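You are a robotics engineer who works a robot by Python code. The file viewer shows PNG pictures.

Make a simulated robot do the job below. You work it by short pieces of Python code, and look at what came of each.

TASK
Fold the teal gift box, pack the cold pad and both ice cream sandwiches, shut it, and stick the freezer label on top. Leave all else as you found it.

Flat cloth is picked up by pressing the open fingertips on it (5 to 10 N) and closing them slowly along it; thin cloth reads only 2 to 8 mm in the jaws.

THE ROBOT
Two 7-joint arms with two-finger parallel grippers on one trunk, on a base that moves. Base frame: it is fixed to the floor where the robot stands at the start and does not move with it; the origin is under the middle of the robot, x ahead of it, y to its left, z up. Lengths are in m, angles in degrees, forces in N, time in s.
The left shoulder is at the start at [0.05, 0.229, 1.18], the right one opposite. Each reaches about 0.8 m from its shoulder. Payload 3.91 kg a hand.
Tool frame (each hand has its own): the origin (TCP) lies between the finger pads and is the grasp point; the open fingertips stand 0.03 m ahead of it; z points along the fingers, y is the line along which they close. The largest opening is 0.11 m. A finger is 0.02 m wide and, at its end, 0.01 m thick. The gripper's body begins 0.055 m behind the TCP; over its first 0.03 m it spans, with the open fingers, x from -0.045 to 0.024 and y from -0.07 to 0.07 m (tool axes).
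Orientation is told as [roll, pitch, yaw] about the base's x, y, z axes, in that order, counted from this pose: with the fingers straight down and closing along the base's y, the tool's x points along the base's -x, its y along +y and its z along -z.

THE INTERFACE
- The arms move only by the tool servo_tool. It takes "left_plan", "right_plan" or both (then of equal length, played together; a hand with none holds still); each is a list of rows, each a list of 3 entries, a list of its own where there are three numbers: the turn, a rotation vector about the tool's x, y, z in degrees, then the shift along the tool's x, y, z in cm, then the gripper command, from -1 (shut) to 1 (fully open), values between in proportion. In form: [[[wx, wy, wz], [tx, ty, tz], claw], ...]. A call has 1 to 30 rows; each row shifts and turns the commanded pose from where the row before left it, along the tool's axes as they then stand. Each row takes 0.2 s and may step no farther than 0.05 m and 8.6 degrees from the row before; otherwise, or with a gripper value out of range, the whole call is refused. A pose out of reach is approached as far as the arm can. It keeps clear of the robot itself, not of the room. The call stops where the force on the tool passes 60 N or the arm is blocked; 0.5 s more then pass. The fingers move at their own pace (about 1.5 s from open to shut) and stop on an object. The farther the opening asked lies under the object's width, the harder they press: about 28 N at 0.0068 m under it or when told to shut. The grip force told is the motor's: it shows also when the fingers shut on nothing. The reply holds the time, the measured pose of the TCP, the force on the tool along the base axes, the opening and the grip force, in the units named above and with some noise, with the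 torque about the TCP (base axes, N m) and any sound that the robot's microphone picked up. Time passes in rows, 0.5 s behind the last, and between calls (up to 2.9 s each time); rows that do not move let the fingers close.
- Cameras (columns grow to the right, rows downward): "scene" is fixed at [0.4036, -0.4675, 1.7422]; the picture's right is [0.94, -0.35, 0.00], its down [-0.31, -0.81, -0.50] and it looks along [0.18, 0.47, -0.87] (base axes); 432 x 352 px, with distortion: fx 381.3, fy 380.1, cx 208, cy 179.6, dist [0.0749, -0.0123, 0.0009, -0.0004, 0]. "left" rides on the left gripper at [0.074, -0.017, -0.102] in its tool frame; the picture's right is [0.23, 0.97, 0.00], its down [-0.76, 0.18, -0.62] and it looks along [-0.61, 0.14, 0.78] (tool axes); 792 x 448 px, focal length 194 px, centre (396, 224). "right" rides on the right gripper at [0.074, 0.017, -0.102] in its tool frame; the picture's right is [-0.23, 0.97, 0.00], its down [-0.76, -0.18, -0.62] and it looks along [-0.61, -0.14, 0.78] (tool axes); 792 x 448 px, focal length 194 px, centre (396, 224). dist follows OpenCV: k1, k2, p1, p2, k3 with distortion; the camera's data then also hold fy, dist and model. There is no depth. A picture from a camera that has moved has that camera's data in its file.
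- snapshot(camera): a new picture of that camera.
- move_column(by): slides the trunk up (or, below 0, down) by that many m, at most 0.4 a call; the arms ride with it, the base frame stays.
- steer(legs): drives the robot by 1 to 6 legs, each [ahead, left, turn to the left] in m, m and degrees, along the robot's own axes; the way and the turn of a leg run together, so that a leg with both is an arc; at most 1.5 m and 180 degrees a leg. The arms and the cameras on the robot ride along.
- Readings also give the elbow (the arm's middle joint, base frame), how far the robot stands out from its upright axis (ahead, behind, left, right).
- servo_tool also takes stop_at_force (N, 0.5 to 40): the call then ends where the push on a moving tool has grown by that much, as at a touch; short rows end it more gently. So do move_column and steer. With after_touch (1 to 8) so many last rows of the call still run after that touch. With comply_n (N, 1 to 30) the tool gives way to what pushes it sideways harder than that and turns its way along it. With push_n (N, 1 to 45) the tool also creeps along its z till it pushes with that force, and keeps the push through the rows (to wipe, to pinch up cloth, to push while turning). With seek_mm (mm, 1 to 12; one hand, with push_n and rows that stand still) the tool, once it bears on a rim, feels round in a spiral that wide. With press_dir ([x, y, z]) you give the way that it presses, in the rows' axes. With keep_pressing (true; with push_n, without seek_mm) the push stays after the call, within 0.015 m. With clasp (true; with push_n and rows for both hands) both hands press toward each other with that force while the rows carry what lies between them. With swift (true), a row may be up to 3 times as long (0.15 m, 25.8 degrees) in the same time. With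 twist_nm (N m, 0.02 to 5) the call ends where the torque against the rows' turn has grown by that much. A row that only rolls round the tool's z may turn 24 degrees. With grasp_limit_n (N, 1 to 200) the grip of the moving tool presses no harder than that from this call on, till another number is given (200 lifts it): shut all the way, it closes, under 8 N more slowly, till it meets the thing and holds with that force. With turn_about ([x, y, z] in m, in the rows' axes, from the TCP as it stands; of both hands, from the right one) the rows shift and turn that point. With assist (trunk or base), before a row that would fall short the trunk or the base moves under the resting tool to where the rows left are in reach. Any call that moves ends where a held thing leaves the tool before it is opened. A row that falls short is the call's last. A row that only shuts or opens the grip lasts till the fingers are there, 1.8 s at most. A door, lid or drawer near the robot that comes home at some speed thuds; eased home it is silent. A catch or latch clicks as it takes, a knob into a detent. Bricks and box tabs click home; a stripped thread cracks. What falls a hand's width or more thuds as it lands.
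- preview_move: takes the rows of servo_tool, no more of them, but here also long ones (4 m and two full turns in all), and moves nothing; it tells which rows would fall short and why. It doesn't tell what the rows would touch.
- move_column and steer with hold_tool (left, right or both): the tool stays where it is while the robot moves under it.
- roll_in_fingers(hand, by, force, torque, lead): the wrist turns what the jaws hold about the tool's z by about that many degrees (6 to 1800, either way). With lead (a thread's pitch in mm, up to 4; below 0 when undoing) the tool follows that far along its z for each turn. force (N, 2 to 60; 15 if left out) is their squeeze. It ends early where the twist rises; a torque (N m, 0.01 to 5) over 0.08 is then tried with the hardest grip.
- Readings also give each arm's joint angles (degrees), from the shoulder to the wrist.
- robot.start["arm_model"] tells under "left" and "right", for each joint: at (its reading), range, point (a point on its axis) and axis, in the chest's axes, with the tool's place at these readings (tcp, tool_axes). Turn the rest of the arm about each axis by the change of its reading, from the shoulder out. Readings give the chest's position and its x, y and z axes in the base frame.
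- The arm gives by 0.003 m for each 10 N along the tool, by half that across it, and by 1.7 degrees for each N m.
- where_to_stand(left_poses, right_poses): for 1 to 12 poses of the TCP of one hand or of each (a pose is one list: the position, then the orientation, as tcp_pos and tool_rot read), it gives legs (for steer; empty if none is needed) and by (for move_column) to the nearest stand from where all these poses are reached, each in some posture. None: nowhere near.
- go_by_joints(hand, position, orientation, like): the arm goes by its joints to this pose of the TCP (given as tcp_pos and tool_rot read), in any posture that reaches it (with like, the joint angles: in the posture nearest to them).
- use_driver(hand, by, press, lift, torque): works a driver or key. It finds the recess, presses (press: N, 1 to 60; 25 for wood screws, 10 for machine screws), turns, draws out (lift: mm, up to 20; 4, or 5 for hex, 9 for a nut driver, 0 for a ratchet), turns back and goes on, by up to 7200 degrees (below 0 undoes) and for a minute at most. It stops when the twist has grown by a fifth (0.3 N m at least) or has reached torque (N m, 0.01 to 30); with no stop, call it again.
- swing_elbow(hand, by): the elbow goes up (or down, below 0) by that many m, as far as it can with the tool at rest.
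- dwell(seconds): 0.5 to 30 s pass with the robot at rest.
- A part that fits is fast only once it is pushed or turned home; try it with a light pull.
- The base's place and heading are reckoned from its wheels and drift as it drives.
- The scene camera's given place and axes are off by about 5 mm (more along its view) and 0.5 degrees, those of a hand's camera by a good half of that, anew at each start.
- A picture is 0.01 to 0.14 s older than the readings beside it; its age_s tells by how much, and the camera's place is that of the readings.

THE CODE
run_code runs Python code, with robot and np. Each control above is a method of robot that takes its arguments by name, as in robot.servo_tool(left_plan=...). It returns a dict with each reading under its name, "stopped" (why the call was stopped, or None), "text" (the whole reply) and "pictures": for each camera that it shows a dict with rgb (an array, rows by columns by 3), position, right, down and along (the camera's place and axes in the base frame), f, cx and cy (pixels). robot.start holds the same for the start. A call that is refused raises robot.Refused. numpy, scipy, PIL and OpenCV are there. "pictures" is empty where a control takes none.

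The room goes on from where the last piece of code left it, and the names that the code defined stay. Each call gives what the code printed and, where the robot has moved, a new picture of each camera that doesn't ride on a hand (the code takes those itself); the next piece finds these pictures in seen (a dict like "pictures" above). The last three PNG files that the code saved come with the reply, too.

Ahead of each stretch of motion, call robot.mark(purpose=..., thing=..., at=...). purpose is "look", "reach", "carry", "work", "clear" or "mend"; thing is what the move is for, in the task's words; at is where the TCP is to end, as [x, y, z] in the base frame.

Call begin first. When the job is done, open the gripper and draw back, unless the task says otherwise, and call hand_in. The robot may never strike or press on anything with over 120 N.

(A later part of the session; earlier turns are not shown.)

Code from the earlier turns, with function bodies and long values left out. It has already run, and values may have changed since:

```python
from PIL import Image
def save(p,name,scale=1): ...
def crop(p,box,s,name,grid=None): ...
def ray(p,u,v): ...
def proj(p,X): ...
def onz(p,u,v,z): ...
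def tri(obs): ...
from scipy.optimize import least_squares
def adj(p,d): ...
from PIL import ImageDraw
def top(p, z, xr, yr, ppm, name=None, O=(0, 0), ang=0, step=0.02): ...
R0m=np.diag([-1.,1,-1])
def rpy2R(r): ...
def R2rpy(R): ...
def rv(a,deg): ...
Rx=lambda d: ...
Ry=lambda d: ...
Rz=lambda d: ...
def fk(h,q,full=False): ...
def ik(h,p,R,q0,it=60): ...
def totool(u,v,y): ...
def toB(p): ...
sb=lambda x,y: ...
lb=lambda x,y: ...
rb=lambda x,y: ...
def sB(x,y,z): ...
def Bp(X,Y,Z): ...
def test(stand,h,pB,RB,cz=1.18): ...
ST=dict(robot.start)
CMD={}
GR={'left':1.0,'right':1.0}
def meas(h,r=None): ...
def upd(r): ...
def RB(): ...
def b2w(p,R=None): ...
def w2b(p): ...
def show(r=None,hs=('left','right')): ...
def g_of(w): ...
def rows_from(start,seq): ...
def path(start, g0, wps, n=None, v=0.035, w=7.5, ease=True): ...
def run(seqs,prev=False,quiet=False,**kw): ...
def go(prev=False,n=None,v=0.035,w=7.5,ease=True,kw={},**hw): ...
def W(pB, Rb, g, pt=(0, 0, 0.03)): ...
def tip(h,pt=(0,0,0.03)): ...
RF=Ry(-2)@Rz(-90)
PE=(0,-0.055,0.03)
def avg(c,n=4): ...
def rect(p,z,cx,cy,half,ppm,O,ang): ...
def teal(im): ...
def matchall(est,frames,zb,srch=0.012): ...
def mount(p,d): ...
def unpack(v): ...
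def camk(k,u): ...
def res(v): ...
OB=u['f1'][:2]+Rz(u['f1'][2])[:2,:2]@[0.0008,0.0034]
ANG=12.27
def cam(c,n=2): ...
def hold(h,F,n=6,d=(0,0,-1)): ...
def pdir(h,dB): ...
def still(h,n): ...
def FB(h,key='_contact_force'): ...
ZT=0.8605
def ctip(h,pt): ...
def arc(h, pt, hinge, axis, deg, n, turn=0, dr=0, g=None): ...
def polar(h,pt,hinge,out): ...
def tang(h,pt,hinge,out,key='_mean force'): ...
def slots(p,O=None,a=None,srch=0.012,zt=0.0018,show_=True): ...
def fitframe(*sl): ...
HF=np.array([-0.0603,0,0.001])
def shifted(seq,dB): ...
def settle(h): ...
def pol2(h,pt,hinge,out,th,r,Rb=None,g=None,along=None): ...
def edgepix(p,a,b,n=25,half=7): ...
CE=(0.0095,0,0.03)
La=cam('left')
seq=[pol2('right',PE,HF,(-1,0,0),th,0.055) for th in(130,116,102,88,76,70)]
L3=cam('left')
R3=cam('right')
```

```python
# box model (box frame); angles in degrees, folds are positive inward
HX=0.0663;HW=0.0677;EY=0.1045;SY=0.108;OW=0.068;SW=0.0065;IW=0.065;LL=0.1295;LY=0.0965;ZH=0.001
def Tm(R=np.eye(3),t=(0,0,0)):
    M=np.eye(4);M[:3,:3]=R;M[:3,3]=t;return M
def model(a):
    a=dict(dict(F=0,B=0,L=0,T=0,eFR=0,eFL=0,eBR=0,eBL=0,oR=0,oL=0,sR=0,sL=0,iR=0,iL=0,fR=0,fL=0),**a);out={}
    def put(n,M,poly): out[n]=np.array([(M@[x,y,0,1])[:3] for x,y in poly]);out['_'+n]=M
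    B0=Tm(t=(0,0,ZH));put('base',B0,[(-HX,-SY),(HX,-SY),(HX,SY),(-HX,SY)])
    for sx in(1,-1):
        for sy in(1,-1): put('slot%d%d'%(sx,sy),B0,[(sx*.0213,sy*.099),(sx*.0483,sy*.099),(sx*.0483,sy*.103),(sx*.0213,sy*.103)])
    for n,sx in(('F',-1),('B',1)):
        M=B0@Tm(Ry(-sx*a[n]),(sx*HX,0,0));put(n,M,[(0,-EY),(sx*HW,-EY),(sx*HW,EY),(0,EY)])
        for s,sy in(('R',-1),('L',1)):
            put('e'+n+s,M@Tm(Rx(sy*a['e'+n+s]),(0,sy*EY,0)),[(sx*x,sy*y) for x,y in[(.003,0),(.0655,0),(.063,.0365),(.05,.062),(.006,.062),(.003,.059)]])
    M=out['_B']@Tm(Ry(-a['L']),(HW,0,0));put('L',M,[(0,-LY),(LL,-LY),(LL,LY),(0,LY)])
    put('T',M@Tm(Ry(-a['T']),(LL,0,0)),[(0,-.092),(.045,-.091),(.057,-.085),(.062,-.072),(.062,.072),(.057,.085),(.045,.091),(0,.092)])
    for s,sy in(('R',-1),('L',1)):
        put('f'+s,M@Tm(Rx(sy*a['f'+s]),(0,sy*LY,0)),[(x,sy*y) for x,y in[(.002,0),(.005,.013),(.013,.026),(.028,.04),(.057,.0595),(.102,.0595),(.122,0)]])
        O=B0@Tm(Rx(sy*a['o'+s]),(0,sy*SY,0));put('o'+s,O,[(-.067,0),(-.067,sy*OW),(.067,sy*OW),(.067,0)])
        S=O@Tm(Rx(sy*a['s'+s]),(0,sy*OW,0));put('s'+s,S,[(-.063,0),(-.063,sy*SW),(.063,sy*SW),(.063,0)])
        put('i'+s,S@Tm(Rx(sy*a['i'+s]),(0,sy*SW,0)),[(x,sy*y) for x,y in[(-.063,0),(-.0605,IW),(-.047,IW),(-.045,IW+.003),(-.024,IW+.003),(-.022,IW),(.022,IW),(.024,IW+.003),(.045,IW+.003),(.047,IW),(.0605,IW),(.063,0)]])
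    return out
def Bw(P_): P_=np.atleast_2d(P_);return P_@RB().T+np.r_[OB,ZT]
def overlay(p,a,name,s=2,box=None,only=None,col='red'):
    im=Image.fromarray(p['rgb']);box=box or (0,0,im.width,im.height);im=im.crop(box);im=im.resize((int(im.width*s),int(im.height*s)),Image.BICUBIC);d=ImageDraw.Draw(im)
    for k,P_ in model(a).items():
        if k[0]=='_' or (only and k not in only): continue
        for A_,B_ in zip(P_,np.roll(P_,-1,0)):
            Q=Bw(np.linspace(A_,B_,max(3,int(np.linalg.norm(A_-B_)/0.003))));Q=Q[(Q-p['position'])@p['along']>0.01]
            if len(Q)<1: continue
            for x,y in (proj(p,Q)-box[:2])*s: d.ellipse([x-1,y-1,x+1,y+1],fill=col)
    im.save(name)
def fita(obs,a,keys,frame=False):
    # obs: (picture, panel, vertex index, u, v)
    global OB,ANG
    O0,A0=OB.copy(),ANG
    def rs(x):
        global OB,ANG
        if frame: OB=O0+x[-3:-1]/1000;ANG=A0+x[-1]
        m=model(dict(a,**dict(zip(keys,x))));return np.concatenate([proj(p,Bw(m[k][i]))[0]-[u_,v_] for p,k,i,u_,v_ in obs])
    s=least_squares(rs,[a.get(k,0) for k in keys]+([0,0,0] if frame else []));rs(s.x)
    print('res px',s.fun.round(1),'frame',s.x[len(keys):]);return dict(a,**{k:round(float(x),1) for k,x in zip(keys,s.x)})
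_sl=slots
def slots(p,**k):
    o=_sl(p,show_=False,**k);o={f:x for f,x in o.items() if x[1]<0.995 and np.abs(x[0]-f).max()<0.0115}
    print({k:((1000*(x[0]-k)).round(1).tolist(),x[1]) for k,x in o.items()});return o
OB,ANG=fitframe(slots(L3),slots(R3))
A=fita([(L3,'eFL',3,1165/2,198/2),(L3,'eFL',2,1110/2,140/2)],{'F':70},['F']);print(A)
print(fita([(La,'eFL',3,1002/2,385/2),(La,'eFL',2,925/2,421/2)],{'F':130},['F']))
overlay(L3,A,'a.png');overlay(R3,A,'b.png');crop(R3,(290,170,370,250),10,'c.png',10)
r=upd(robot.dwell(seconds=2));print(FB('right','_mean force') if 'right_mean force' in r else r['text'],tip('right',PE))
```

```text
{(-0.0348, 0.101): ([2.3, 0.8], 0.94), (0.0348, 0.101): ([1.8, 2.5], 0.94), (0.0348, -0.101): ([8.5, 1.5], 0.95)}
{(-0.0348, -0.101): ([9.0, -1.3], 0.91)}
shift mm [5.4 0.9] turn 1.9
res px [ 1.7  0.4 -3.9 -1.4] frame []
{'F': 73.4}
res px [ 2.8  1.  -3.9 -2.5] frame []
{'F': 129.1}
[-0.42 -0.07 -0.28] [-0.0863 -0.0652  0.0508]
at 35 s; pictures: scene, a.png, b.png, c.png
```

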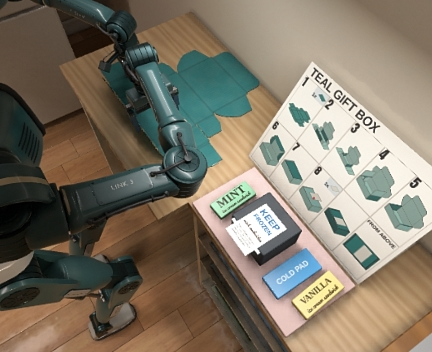

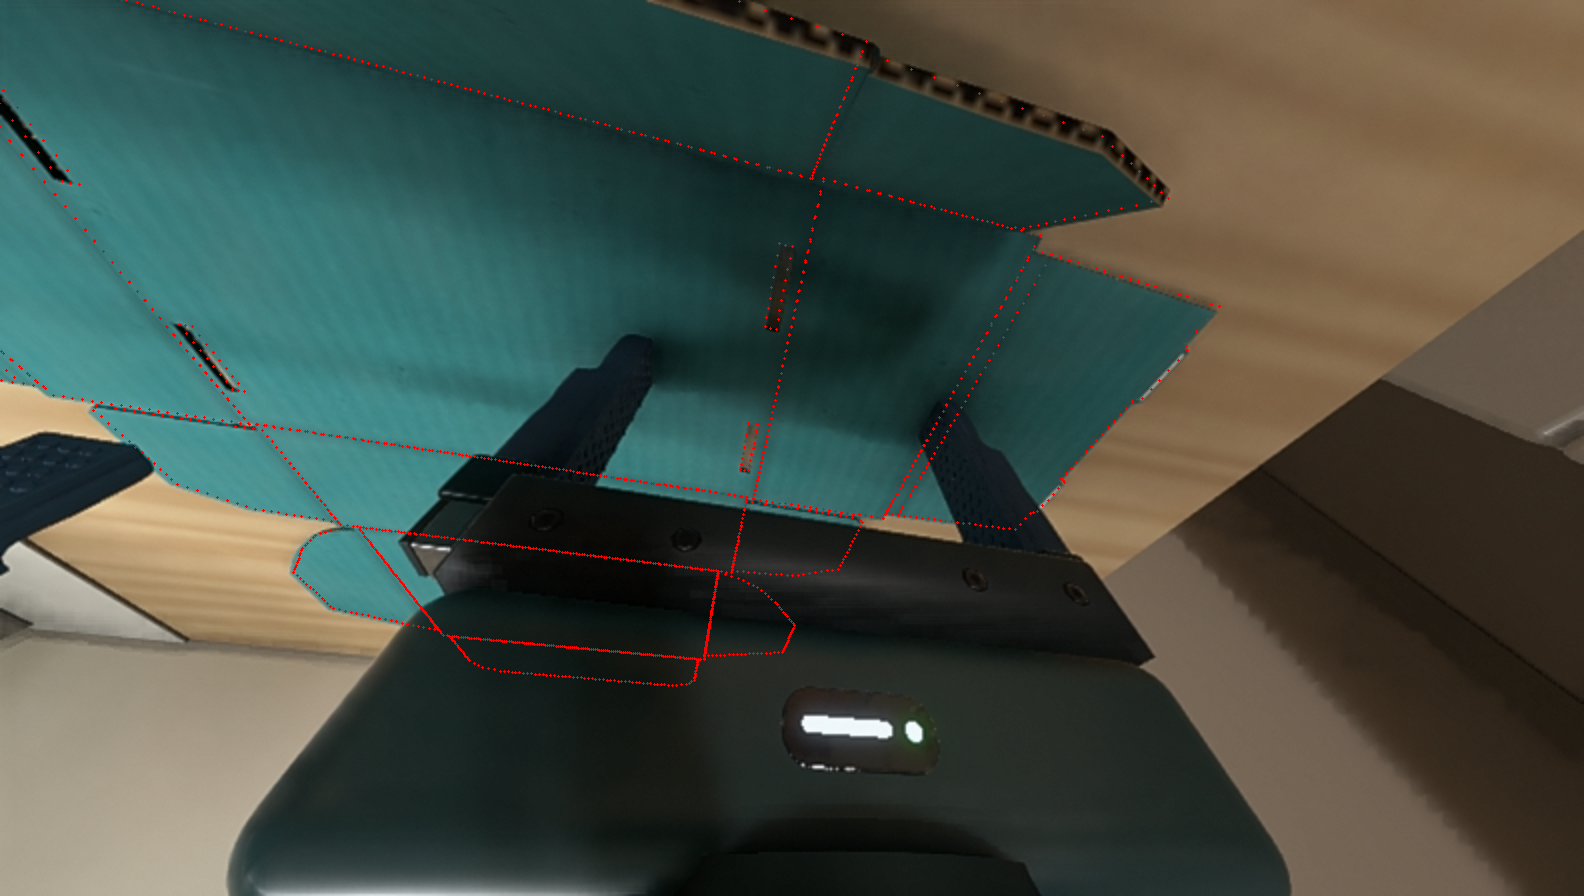

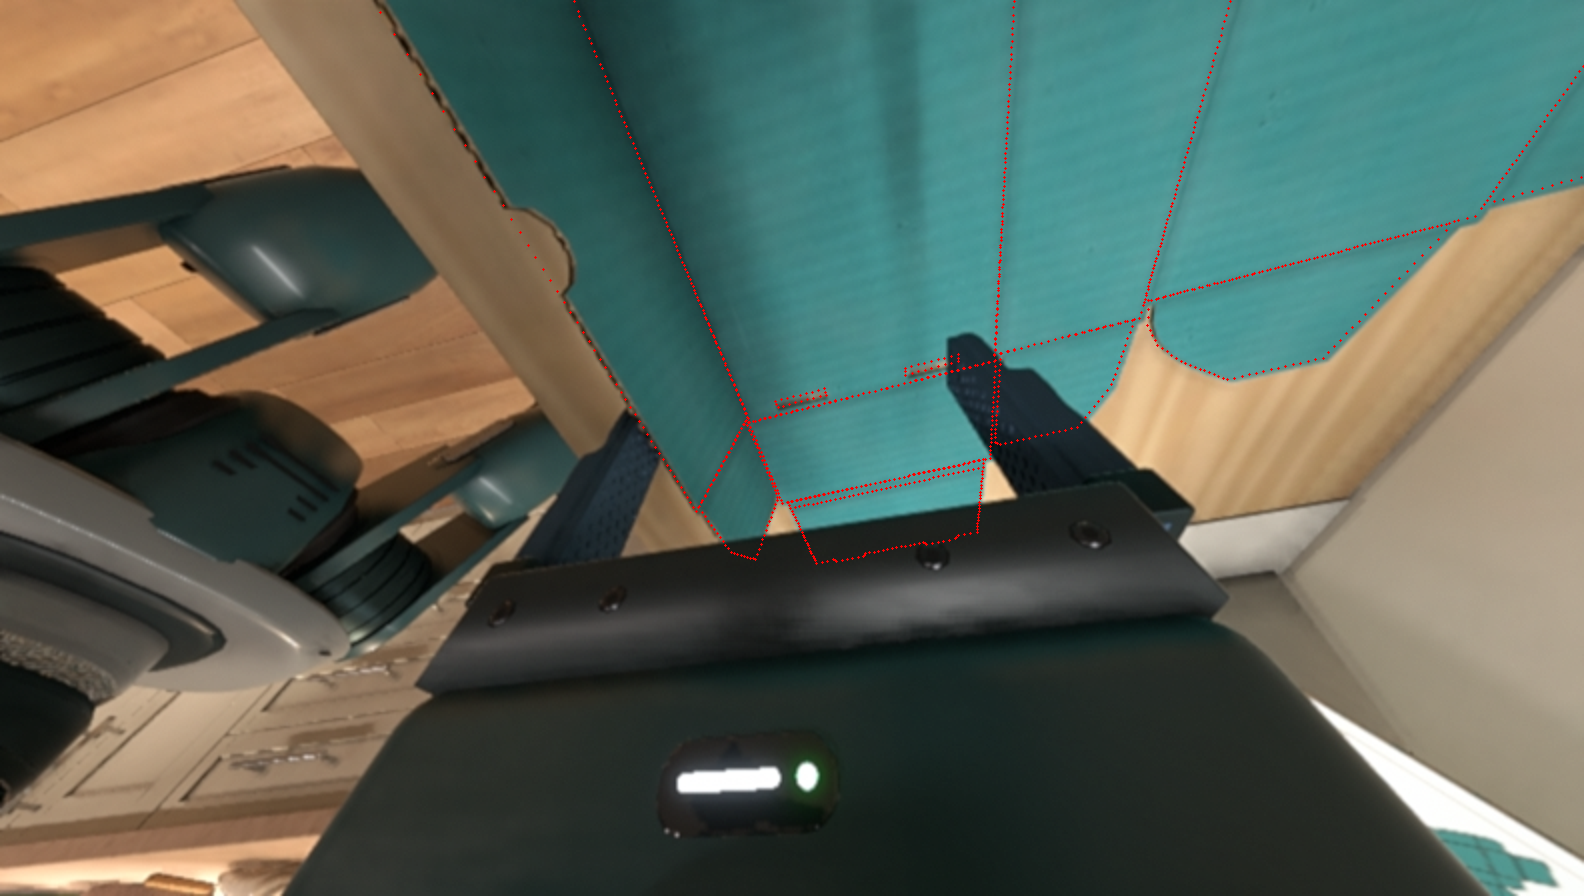

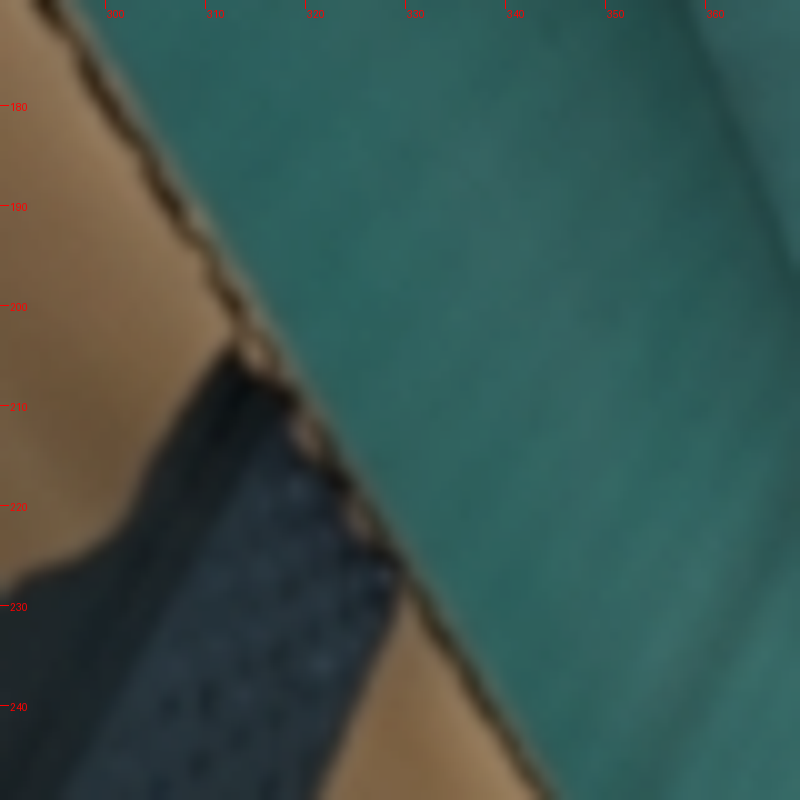

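```python
settle('left');p0=ctip('left',(0,0,0.03));print(p0)
robot.mark(purpose='reach',thing='teal gift box: hold the base down',at=list(W((0.033,0.115,0.002),np.eye(3),1)[0]))
go(left=[W((p0[0]+0.004,p0[1],0.017),np.eye(3),1),W((0.030,0.115,0.016),np.eye(3),1),W((0.033,0.115,0.009),np.eye(3),1)],n=3,ease=False)
hold('left',16,3);print(tip('left'))
settle('right');HF=np.array([-HX,0,0.001])
seq=[pol2('right',PE,HF,(-1,0,0),th,0.055,Rb=RF) for th in(80,94,108,122,134)]
robot.mark(purpose='work',thing='teal gift box: crease the front wall',at=list(pol2('right',PE,HF,(-1,0,0),165,0.055)[0]))
r=run({'right':seq})
seq=[pol2('right',PE,HF,(-1,0,0),th,0.055,Rb=RF) for th in(140,146,152,158,164,164,164,164)]
r=run({'right':seq},stop_at_force=9)
print(polar('right',PE,HF,(-1,0,0)),tang('right',PE,HF,(-1,0,0)))
for i in range(2):
    r=upd(robot.dwell(seconds=2));print(tang('right',PE,HF,(-1,0,0)))
La=cam('left');save(La,'a.png',2)
```

```text
[0.0025 0.1159 0.0022]
left aim-meas mm [4.4 0.7 6.5]
left B [0.0286 0.1143 0.0325] rpyB [-0.1  0.8 -1.1] F_B [-7.8  1.7 10.5] open 0.1098 gf 0.0 q [  83   44  -97   93  -95   79 -129]
t 36.2 stopped None chest [0.0909, 0.0895, 1.1782] ["left joints allow a turn about the tool's z of: [40.0, -300.0]"]
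left aim-meas mm [4.3 0.7 6.8]
left B [0.0287 0.1143 0.0322] rpyB [ 0.   0.7 -1. ] F_B [-9.9  1.9 17.7] open 0.1098 gf 0.1 q [  83   44  -97   93  -96   79 -129]
t 37.0 stopped None chest [0.0896, 0.0898, 1.1796] ["left joints allow a turn about the tool's z of: [40.0, -300.0]"]
[0.0284 0.1143 0.0022]
right aim-meas mm [ 0.5 -0.8 -0.7]
right B [ 0.0253 -0.0649  0.0732] rpyB [  1.4   0.1 -90.2] F_B [-1.7 -0.8  2.2] open 0.11 gf 0.0 q [  77    4  -82   74 -105   92  -24]
t 38.4 stopped None chest [0.0894, 0.0897, 1.1795] ["right joints allow a turn about the tool's z of: [210.0, -150.0]"]
right aim-meas mm [  9.8  -0.8 -20.6]
right B [ 0.0307 -0.0649  0.0687] rpyB [  0.6  -0.1 -89.9] F_B [-3.9 -0.9  3.4] open 0.11 gf 0.0 q [  77    3  -82   71 -105   92  -26]
t 39.7 stopped stopped in row 4 (right hand): the force on the tool changed by as much as was asked; the commanded pose now lies on the row's line, as far along as the tool got chest [0.0892, 0.0896, 1.1794] ["right joints allow a turn about the tool's z of: [210.0, -140.0]", "stopped in row 4 (right hand): the force on the tool changed by as much as was asked; the commanded pose now lies on the row's line, as far along as the tool got"]
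(138.8, 0.0563) radial 0.08 tangential 0.13
radial -1.33 tangential 5.57
radial -1.30 tangential 5.78
at 44 s; pictures: scene, a.png
```

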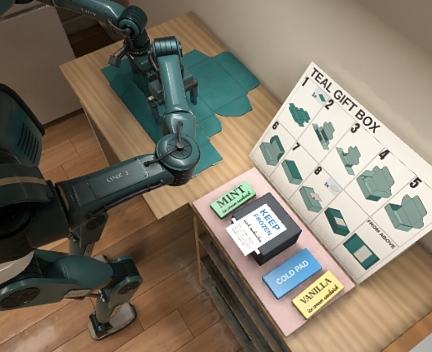

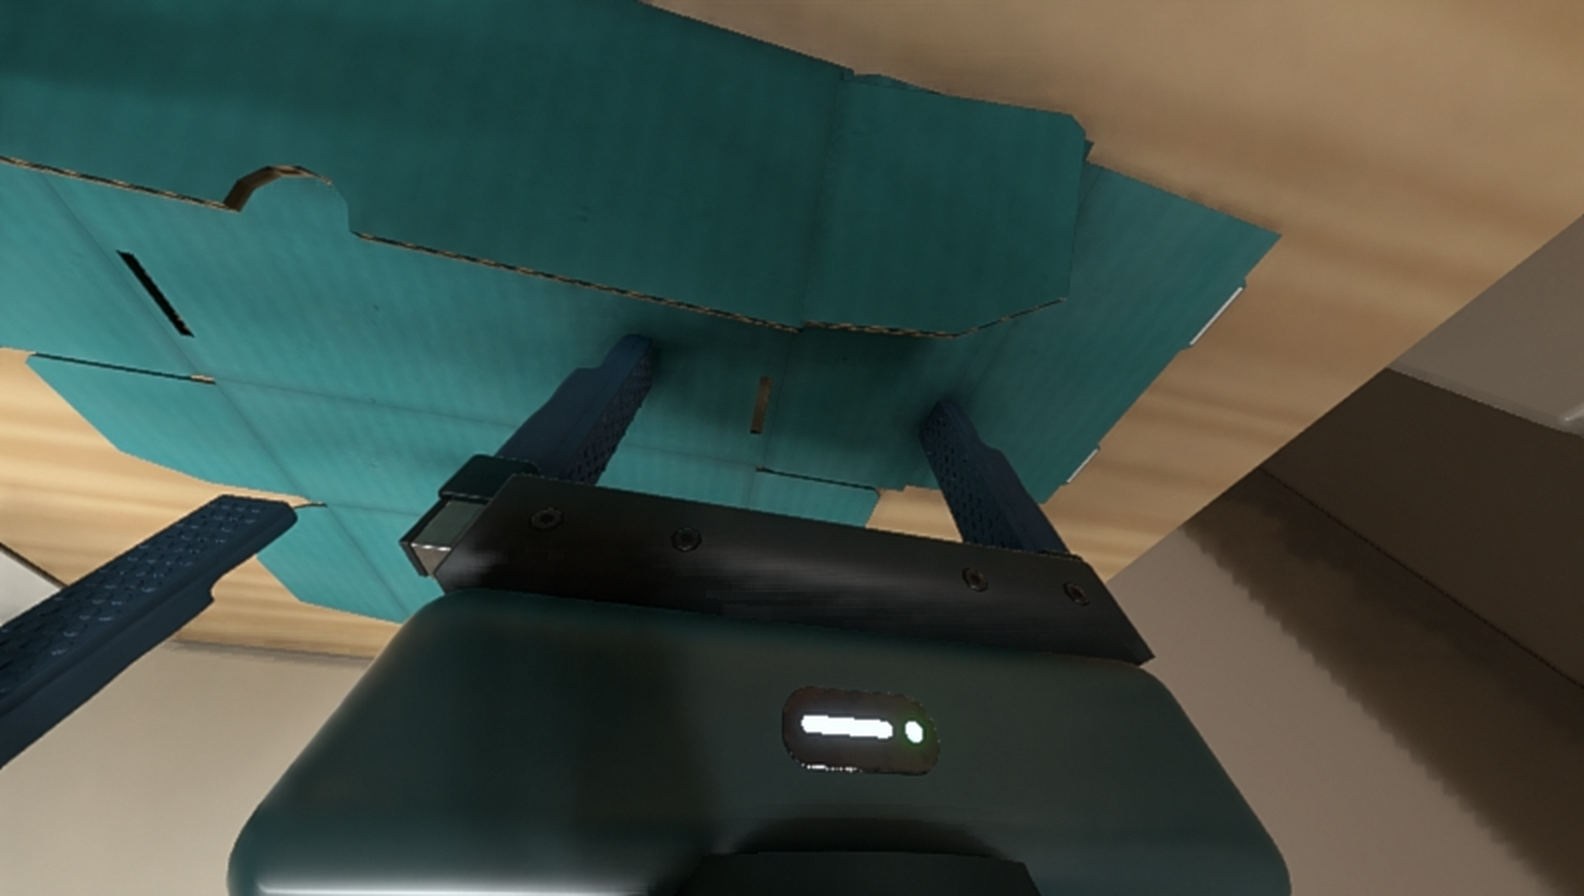

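```python
def settle(h,c=(0.00018,0.00018,0.00032)):
    p,R=meas(h);F=np.array(ST[h+'_contact_force'],float)
    F=F*(np.linalg.norm(F)>1.5);CMD[h]=(p-R@(np.array(c)*(R.T@F)),R)
r=upd(robot.dwell(seconds=4));print(tang('right',PE,HF,(-1,0,0)))
print(slots(La))
settle('right')
seq=[pol2('right',PE,HF,(-1,0,0),th,0.056,Rb=RF) for th in(132,118,103,88,73,60,54)]
robot.mark(purpose='clear',thing='teal gift box: front wall',at=list(seq[-1][0]))
r=run({'right':seq})
L3=cam('left');R3=cam('right');print(tip('right',PE))
OB,ANG=fitframe(slots(L3),slots(R3))
overlay(L3,{'F':73},'a.png');overlay(R3,{'F':73},'b.png')
```

```text
radial -1.46 tangential 5.77
{(-0.0348, 0.101): ([11.0, 5.8], 0.7), (0.0348, 0.101): ([2.0, 0.8], 0.92), (0.0348, -0.101): ([2.5, -1.0], 0.97)}
{(-0.0348, 0.101): (array([-0.0238,  0.1068]), 0.7), (0.0348, 0.101): (array([0.0368, 0.1018]), 0.92), (0.0348, -0.101): (array([ 0.0373, -0.102 ]), 0.97)}
right aim-meas mm [-1.1  0.7  0.5]
right B [-0.0442 -0.0656  0.0777] rpyB [  2.7   0.3 -90.2] F_B [ 0.5 -0.3  0.1] open 0.11 gf 0.1 q [  76    9  -83   93 -106   94   -9]
t 50.3 stopped None chest [0.0908, 0.0888, 1.1791] ["right joints allow a turn about the tool's z of: [190.0, -160.0]"]
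[-0.0977 -0.0653  0.0451]
{(-0.0348, 0.101): ([2.5, 1.0], 0.97), (0.0348, 0.101): ([2.0, 0.8], 0.82), (0.0348, -0.101): ([2.5, -0.8], 0.97)}
{(-0.0348, -0.101): ([1.3, -1.0], 0.92)}
shift mm [2.1 0. ] turn -0.09
at 50 s; pictures: scene, a.png, b.png
```

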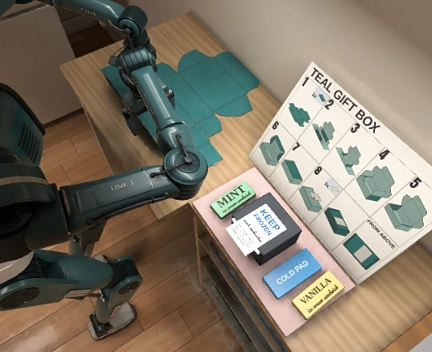

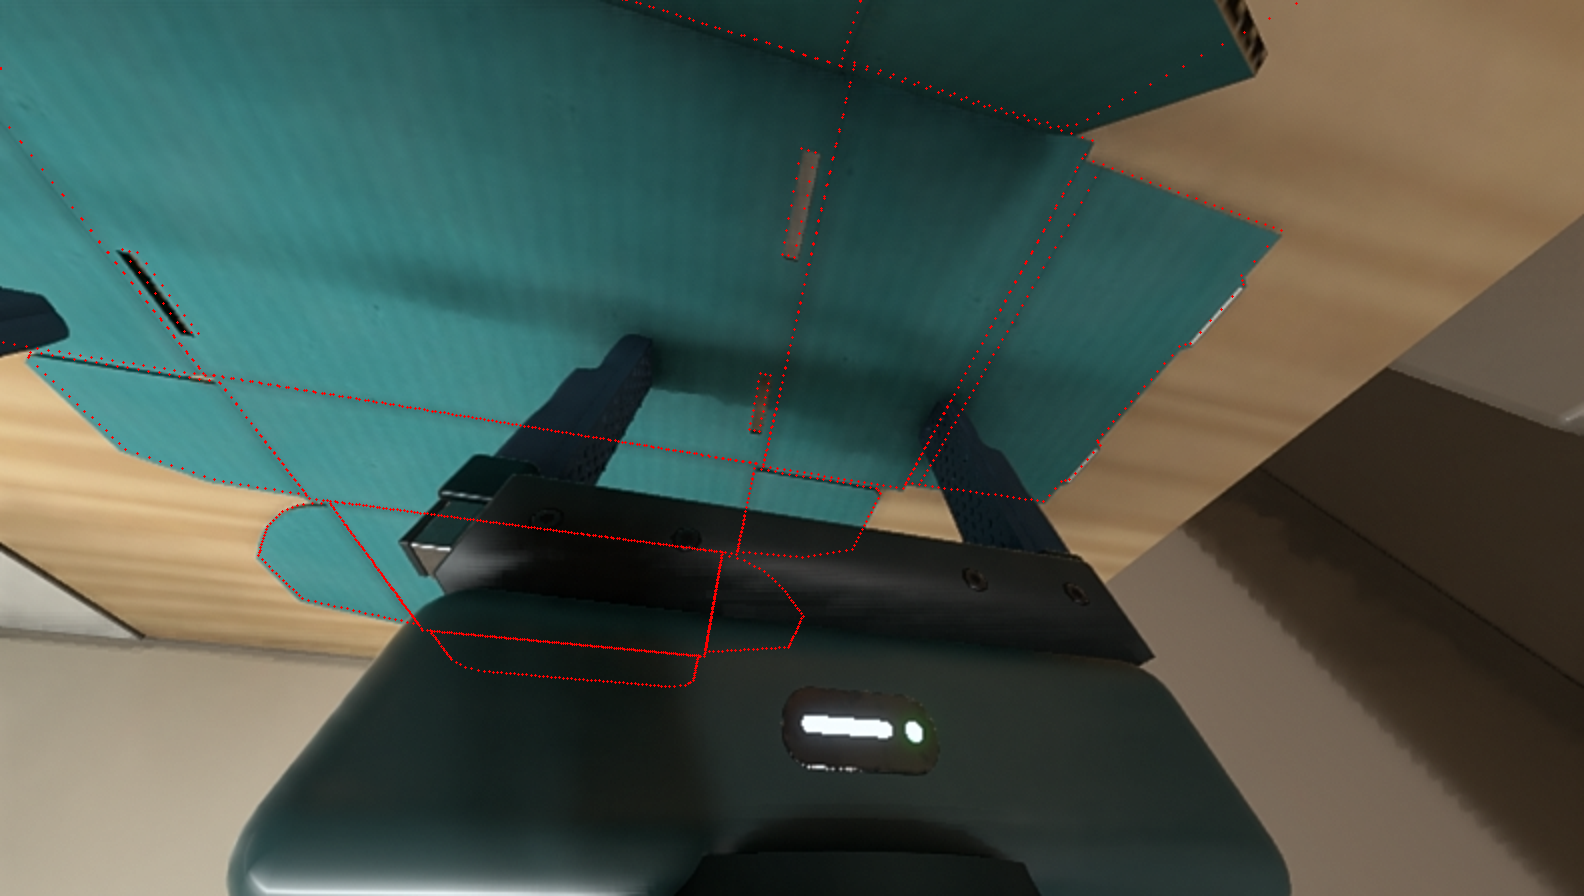

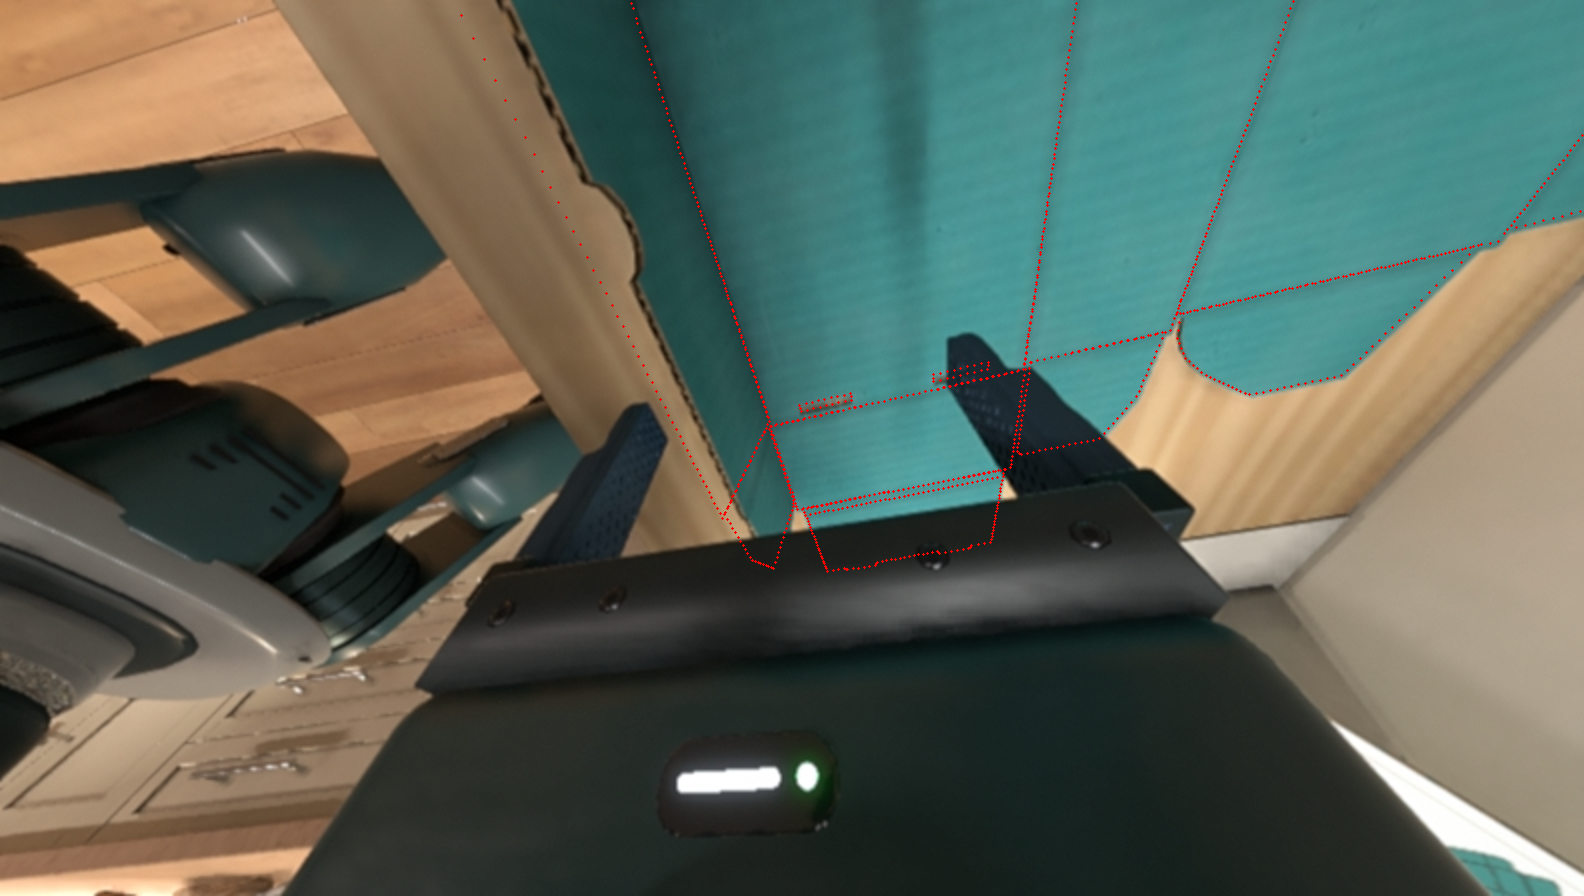

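```python
def fitline(obs,a,keys):
    # obs: (picture, panel, i, j, [(u,v),...]) points that lie on the edge i-j
    def rs(x):
        m=model(dict(a,**dict(zip(keys,x))));o=[]
        for p,k,i,j,uvs in obs:
            P0,P1=Bw(m[k][i])[0],Bw(m[k][j])[0]
            for uv in uvs:
                c,d=ray(p,*uv);n=np.cross(P0-c,P1-c);o.append(p['f']*d@n/np.linalg.norm(n))
        return o
    s=least_squares(rs,[a.get(k,0) for k in keys]);print('res px',np.round(s.fun,1));return dict(a,**{k:round(float(x),1) for k,x in zip(keys,s.x)})
print(fita([(L3,'eFL',3,1262/2,68/2)],{'F':80},['F']))
print(fitline([(R3,'F',1,2,[(505/2,3/2),(587/2,182/2),(636/2,277/2),(752/2,535/2)])],{'F':80},['F']))
r=upd(robot.dwell(seconds=5));L4=cam('left')
a=np.hstack([L3['rgb'][0:80,520:680],L4['rgb'][0:80,520:680]]);crop(a,(0,0,320,80),5,'a.png')
```

```text
res px [-0.2 -0.1] frame []
{'F': 81.5}
res px [-0.2 -0.6  1.1 -0.4]
{'F': 81.5}
at 55 s; pictures: scene, a.png
```

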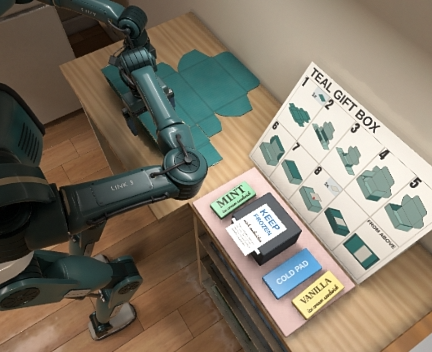

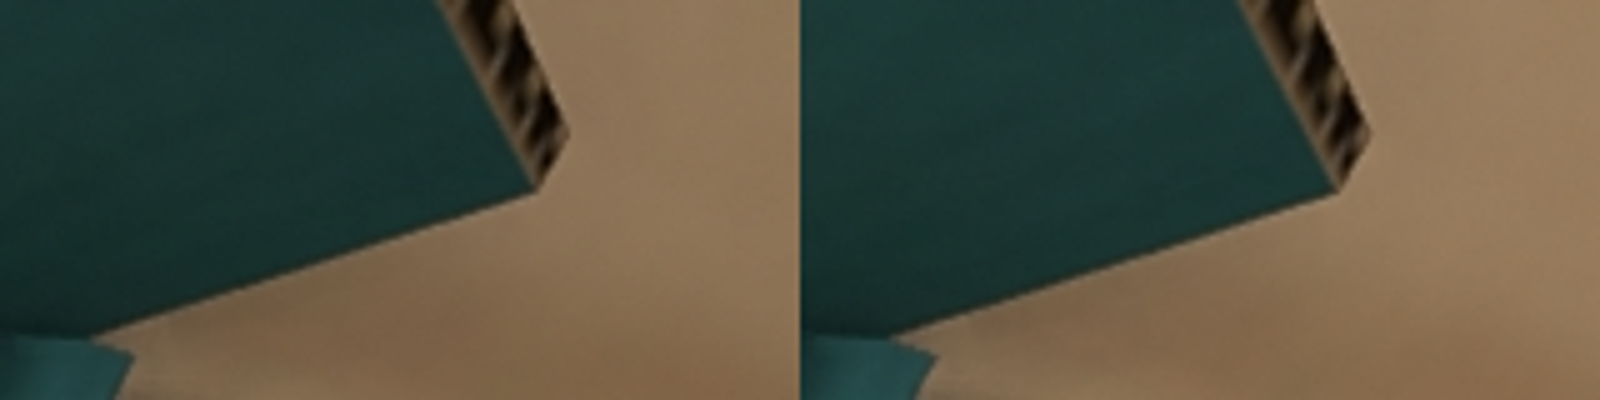

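```python
A={'F':81.5}
def flap_pose(phi,psi,gam,s=0.072,rho=0.038,g=-1,L=0,pt=(0,0,0.012)):
    M=model({'B':phi,'L':L,'fR':psi})['_fR'];x,y,z=M[:3,:3].T;c,sn=np.cos(np.radians(gam)),np.sin(np.radians(gam))
    zt=c*y+sn*x;Rt=np.stack([np.cross(z,zt),z,zt],1)
    return W((M@[s,-rho,0,1])[:3],Rt@R0m,g,pt)
def chain(h,poses,q0=None,pr=True):
    q=np.array(ST[h+'_joint angles'] if q0 is None else q0);C=np.array(ST['chest axes']).T;c=np.array(ST['chest position'])
    for p,R,g in poses:
        q,e,Ps=ik(h,C.T@(p-c),C.T@R,q,it=25)
        cm=w2b(p+R@[0.074,0.017 if h=='right' else -0.017,-0.102])
        if pr: print(q.round().astype(int),'err %.3f'%e,'tcp',w2b(p).round(3),'wrist',w2b(C@Ps[5]+c).round(2),'elbow',w2b(C@Ps[3]+c).round(2),'cam',cm.round(2))
    return q
PC=(0.0095,-0.055,0.03);RL=Rx(2)@Ry(-26)
ps=[W((-0.10,-0.07,0.10),RF,1,PE),W((0.1,-0.15,0.06),Ry(-15)@Rz(-30),1,PC),W((0.198,-0.159,0.0),RL,1,PC),W((0.198,-0.11,0.058),RL,1,PC)]
ps+=[flap_pose(*a) for a in[(0,80,26),(15,68,20),(30,52,12),(50,32,4),(70,18,-2),(90,10,-8),(110,5,-12),(135,0,-15)]]
chain('right',ps)
print(robot.preview_move(right_plan=rows_from(CMD['right'],ps))['text'])
```

```text
[ 92  10 -92  94 -90  88  -8] err 0.000 tcp [-0.046 -0.07   0.132] wrist [-0.05 -0.07  0.32] elbow [-0.11 -0.36  0.33] cam [-0.03  0.    0.23]
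[ 90   5 -98  62 -99  75 -93] err 0.000 tcp [ 0.127 -0.107  0.098] wrist [ 0.08 -0.11  0.28] elbow [-0.11 -0.34  0.32] cam [ 0.05 -0.06  0.18]
[  82   -2 -101   43 -107   58 -128] err 0.000 tcp [ 0.193 -0.105  0.033] wrist [ 0.11 -0.11  0.2 ] elbow [-0.12 -0.3   0.27] cam [ 0.08 -0.09  0.09]
[  86  -10  -98   35 -105   64 -130] err 0.000 tcp [ 0.193 -0.056  0.091] wrist [ 0.11 -0.06  0.26] elbow [-0.12 -0.25  0.3 ] cam [ 0.08 -0.04  0.15]
[  82    2  -97   45 -104   54 -130] err 0.000 tcp [ 0.201 -0.105  0.049] wrist [ 0.12 -0.13  0.22] elbow [-0.11 -0.32  0.27] cam [ 0.09 -0.1   0.11]
[  83   16  -97   68 -111   41 -119] err 0.000 tcp [ 0.185 -0.115  0.08 ] wrist [ 0.08 -0.18  0.22] elbow [-0.12 -0.4   0.28] cam [ 0.07 -0.13  0.12]
[  81   28  -96   79 -103   23 -132] err 0.000 tcp [ 0.166 -0.127  0.104] wrist [ 0.06 -0.24  0.21] elbow [-0.15 -0.45  0.27] cam [ 0.05 -0.17  0.12]
[  45   24  -42   80  -88   42 -171] err 0.115 tcp [ 0.135 -0.139  0.124] wrist [ 0.05 -0.3   0.18] elbow [-0.21 -0.44  0.13] cam [ 0.03 -0.21  0.1 ]
[  35   13  -18   80  -88   65 -171] err 0.279 tcp [ 0.1   -0.144  0.138] wrist [ 0.05 -0.32  0.16] elbow [-0.23 -0.39  0.08] cam [ 0.03 -0.24  0.09]
[  30   11  -13   87  -89   74 -171] err 0.373 tcp [ 0.058 -0.146  0.142] wrist [ 0.02 -0.33  0.17] elbow [-0.25 -0.38  0.07] cam [ 0.02 -0.25  0.08]
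[  23   14  -13   97  -90   74 -171] err 0.461 tcp [ 0.014 -0.146  0.133] wrist [-0.02 -0.33  0.17] elbow [-0.29 -0.39  0.05] cam [ 0.01 -0.26  0.08]
[  13   19  -15  107  -90   67 -171] err 0.597 tcp [-0.035 -0.146  0.102] wrist [-0.07 -0.33  0.14] elbow [-0.34 -0.42  0.04] cam [-0.01 -0.26  0.06]
right hand would fall short: row 8, 9, 10, 11, 12 (row 8: joint 7 at its end (1 is at the shoulder); short by 0.014 m and 10.0 degrees; another posture of the arm reaches the last pose; with assist the robot looks for a place from which the rows are in reach)
at 55 s; pictures: scene
```

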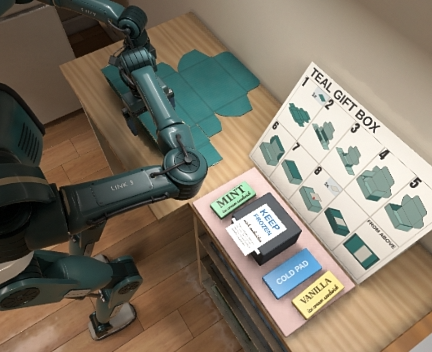

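```python
FL=np.diag([-1.,-1,1])
def flip(w): return (w[0],w[1]@FL,w[2])
PC=(-0.0095,0.055,0.03);RL=Rx(2)@Ry(-26)@Rz(180)
ps=[W((-0.10,-0.07,0.10),RF,1,PE),W((0.1,-0.15,0.06),Ry(-15)@Rz(-150),1,PC),W((0.198,-0.159,0.0),RL,1,PC),W((0.198,-0.11,0.058),RL,1,PC)]
ps+=[flip(flap_pose(*a)) for a in[(0,80,26),(15,68,20),(30,52,12),(50,32,4),(70,18,-2),(90,10,-8),(110,5,-12),(135,0,-15)]]
chain('right',ps)
print(robot.preview_move(right_plan=rows_from(CMD['right'],ps))['text'])
print(w2b(ST['right_elbow']),w2b(ST['left_elbow']))
```

```text
[ 92  10 -92  94 -90  88  -8] err 0.000 tcp [-0.046 -0.07   0.132] wrist [-0.05 -0.07  0.32] elbow [-0.11 -0.36  0.33] cam [-0.03  0.    0.23]
[  89   10  -98   78 -103   76   39] err 0.000 tcp [ 0.074 -0.098  0.084] wrist [ 0.02 -0.1   0.27] elbow [-0.11 -0.36  0.31] cam [ 0.12 -0.08  0.2 ]
[  80   -2  -97   43 -111   59   51] err 0.000 tcp [ 0.193 -0.105  0.033] wrist [ 0.11 -0.11  0.2 ] elbow [-0.12 -0.3   0.26] cam [ 0.22 -0.13  0.16]
[  85  -10  -95   35 -107   64   49] err 0.000 tcp [ 0.193 -0.056  0.091] wrist [ 0.11 -0.06  0.26] elbow [-0.12 -0.25  0.29] cam [ 0.22 -0.08  0.21]
[  81    2  -94   45 -106   55   49] err 0.000 tcp [ 0.201 -0.105  0.049] wrist [ 0.12 -0.13  0.22] elbow [-0.12 -0.32  0.27] cam [ 0.22 -0.14  0.17]
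[  81   17  -93   68 -114   43   60] err 0.000 tcp [ 0.185 -0.115  0.08 ] wrist [ 0.08 -0.18  0.22] elbow [-0.13 -0.4   0.27] cam [ 0.19 -0.18  0.19]
[  75   28  -87   79 -106   28   46] err 0.000 tcp [ 0.166 -0.127  0.104] wrist [ 0.06 -0.24  0.21] elbow [-0.15 -0.45  0.25] cam [ 0.17 -0.21  0.2 ]
[ 59  33 -67  80 -65  27 -19] err 0.000 tcp [ 0.135 -0.139  0.124] wrist [ 0.05 -0.3   0.18] elbow [-0.19 -0.48  0.19] cam [ 0.15 -0.24  0.2 ]
[ 48  32 -52  80 -54  43 -54] err 0.000 tcp [ 0.1   -0.144  0.138] wrist [ 0.05 -0.32  0.16] elbow [-0.21 -0.47  0.15] cam [ 0.11 -0.24  0.22]
[ 44  34 -48  87 -56  48 -72] err 0.000 tcp [ 0.058 -0.146  0.142] wrist [ 0.02 -0.33  0.17] elbow [-0.23 -0.49  0.14] cam [ 0.06 -0.24  0.23]
[ 38  38 -46  97 -61  47 -88] err 0.000 tcp [ 0.014 -0.146  0.133] wrist [-0.02 -0.33  0.16] elbow [-0.26 -0.5   0.13] cam [-0.01 -0.23  0.22]
[  26   40  -41  107  -68   43 -111] err 0.000 tcp [-0.035 -0.146  0.102] wrist [-0.07 -0.33  0.14] elbow [-0.31 -0.51  0.11] cam [-0.09 -0.23  0.18]
every row is in reach
[-0.119  -0.357   0.2445] [-0.1645  0.3343  0.2863]
at 55 s; pictures: scene
```

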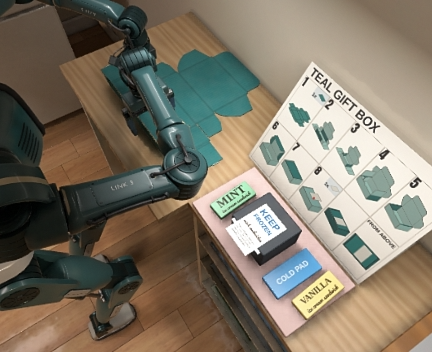

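```python
settle('left');p,R=CMD['left'];pm=meas('left')[0]
robot.mark(purpose='work',thing='teal gift box: hold the base down',at=list(pm))
d=RB()@np.array([FB('left')[0]*0.0004,0,0]);print(FB('left'),d)
r=run({'left':[(p+d*s,R,1.0) for s in(0.5,1,1)]},push_n=24,press_dir=pdir('left',(0,0,-1)),keep_pressing=True)
RL=Rx(2)@Ry(-24)@Rz(180)
wr=[W((-0.098,-0.07,0.085),RF,1,PE),W((0.02,-0.085,0.085),Ry(-8)@Rz(-125),1),W((0.15,-0.105,0.05),Ry(-19)@Rz(-168),1),W((0.199,-0.1605,0.006),RL,1,PC)]
robot.mark(purpose='reach',thing='teal gift box: edge of the lid flap',at=list(wr[-1][0]))
go(prev=True,right=wr);r=go(right=wr)
R3=cam('right');overlay(R3,A,'a.png');print(tip('right',PC));slots(R3)
top(R3,ZT+0.0018,(0.06,0.3),(-0.22,0.0),4000,'b.png',OB,ANG,step=0.01)
```

```text
[-6.01  1.92 13.7 ] [-0.0023 -0.0006  0.    ]
left aim-meas mm [-1.1 -0.4 -4.3]
left B [0.0265 0.1143 0.0322] rpyB [ 0.   0.1 -1. ] F_B [-2.2  3.7 23.5] open 0.1098 gf 0.1 q [  82   44  -97   94  -96   78 -129]
t 56.0 stopped None chest [0.0904, 0.0884, 1.1793] ["left joints allow a turn about the tool's z of: [40.0, -300.0]"]
every row is in reach
right aim-meas mm [-1.9  0.7 -1.5]
right B [ 0.1974 -0.1074  0.0407] rpyB [ -2.3  24.4 178.7] F_B [ 0.7  0.2 -0.9] open 0.11 gf 0.2 q [  74   -3  -76   39 -126   67   44]
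t 59.7 stopped None chest [0.0904, 0.0884, 1.1792] ["right joints allow a turn about the tool's z of: [140.0, -220.0]"]
[ 0.2009 -0.1612  0.0075]
{}
at 60 s; pictures: scene, a.png, b.png
```

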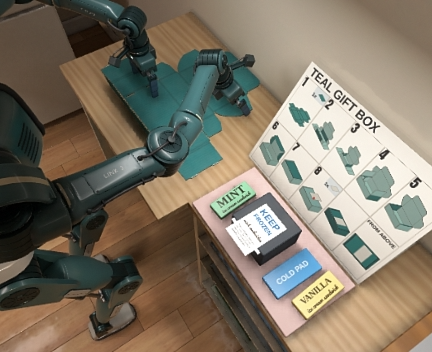

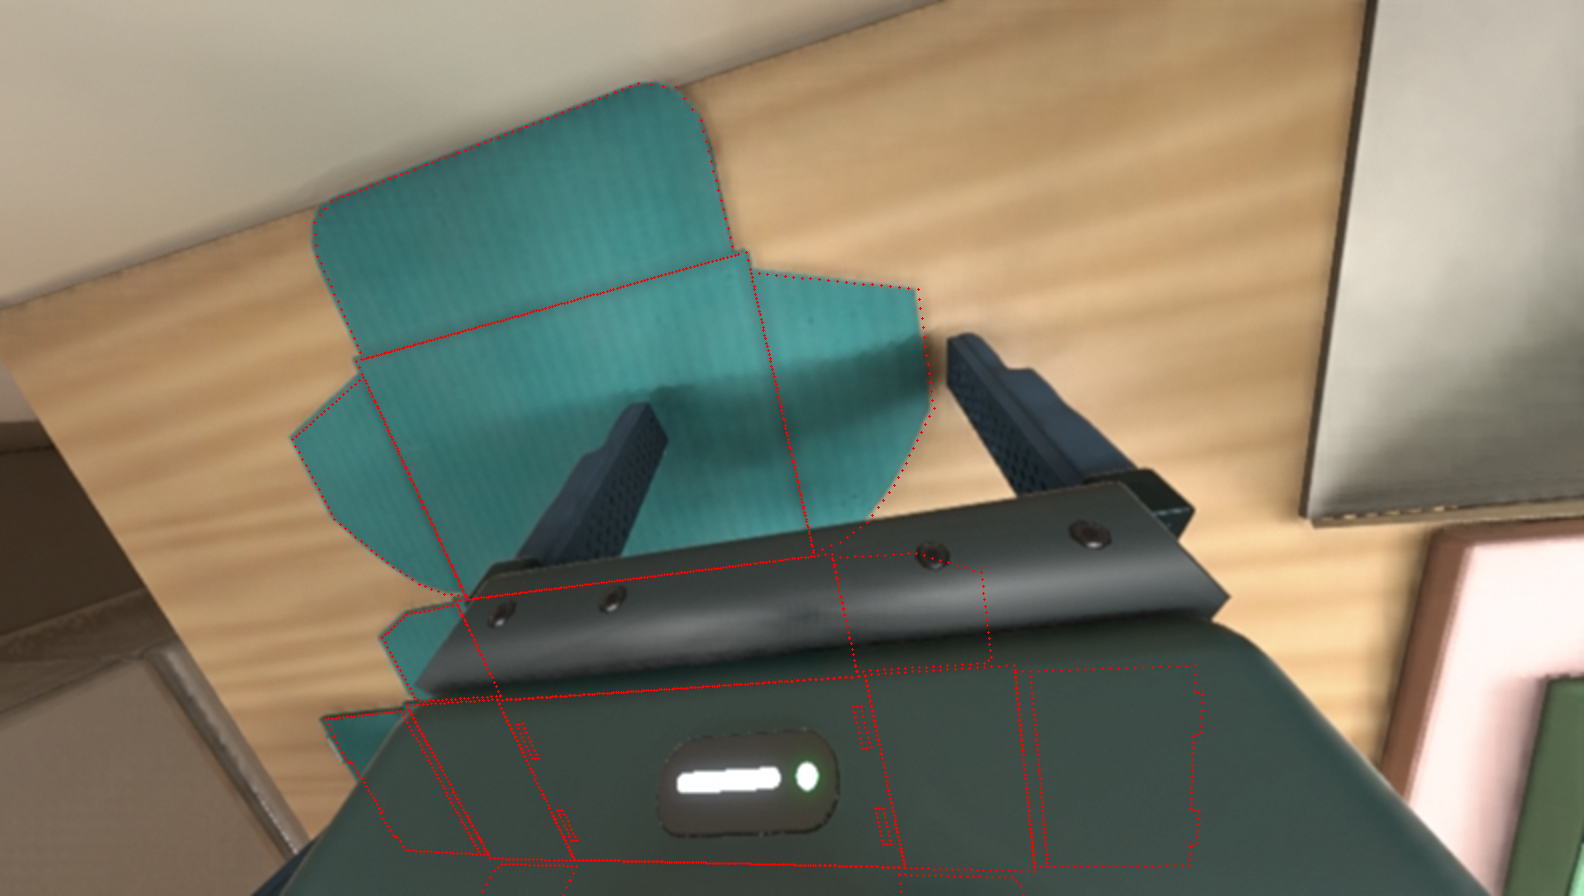

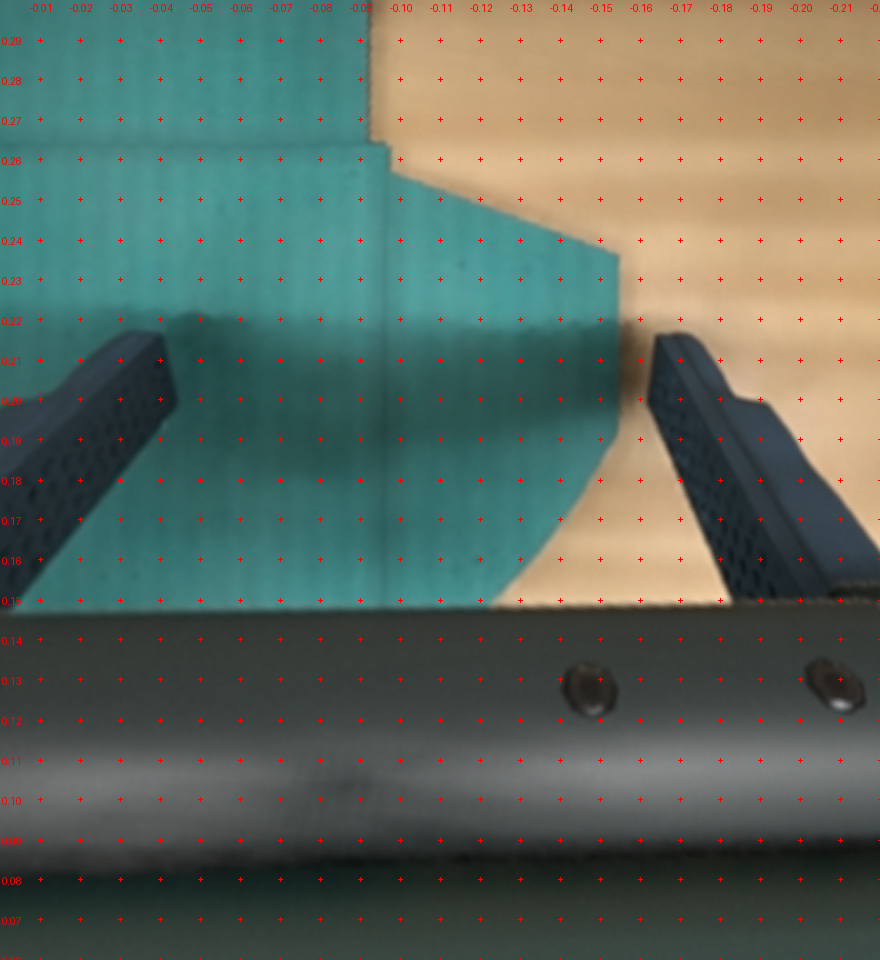

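```python
def off(h,dB,n=1): 
    p,R=CMD[h];return [(p+RB()@np.array(dB,float)*(i+1)/n,R,GR[h]) for i in range(n)]
def run2(h,seq,**kw):
    r=run({h:seq},**kw)
    if 'push_n' in kw or r['stopped']: settle(h)
    return r
robot.mark(purpose='work',thing='teal gift box: lift the lid flap',at=list(W((0.2,-0.115,0.057),RL,1,PC)[0]))
s=off('right',(0,0.003,-0.005),2);run2('right',s+[s[-1]]*1,push_n=3,press_dir=pdir('right',(0,0,-1)));print(tip('right',PC))
run2('right',still('right',5),push_n=7,press_dir=pdir('right',(0,1,0)));print(tip('right',PC),FB('left'))
R3=cam('right');top(R3,ZT+0.0018,(0.12,0.3),(-0.22,0.0),4000,'b.png',OB,ANG,step=0.01)
```

```text
right aim-meas mm [-1.1 -0.1  1.4]
right B [ 0.1966 -0.1036  0.0328] rpyB [ -2.2  24.5 178.9] F_B [-0.8 -0.5  3.1] open 0.11 gf 0.0 q [  73   -4  -77   38 -127   66   44]
t 60.5 stopped None chest [0.0892, 0.0888, 1.1784] ["right joints allow a turn about the tool's z of: [140.0, -220.0]"]
[ 0.2003 -0.1574 -0.0003]
right aim-meas mm [-0.2 -1.6 -0.6]
right B [ 0.1971 -0.1018  0.0324] rpyB [ -1.7  24.5 178.7] F_B [-1.5 -7.2  3. ] open 0.11 gf 0.0 q [  74   -6  -77   36 -127   66   44]
t 61.8 stopped None chest [0.0904, 0.0879, 1.1784] ["right joints allow a turn about the tool's z of: [130.0, -220.0]"]
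[ 0.2004 -0.156  -0.0003] [-3.27  4.22 23.2 ]
at 62 s; pictures: scene, b.png
```

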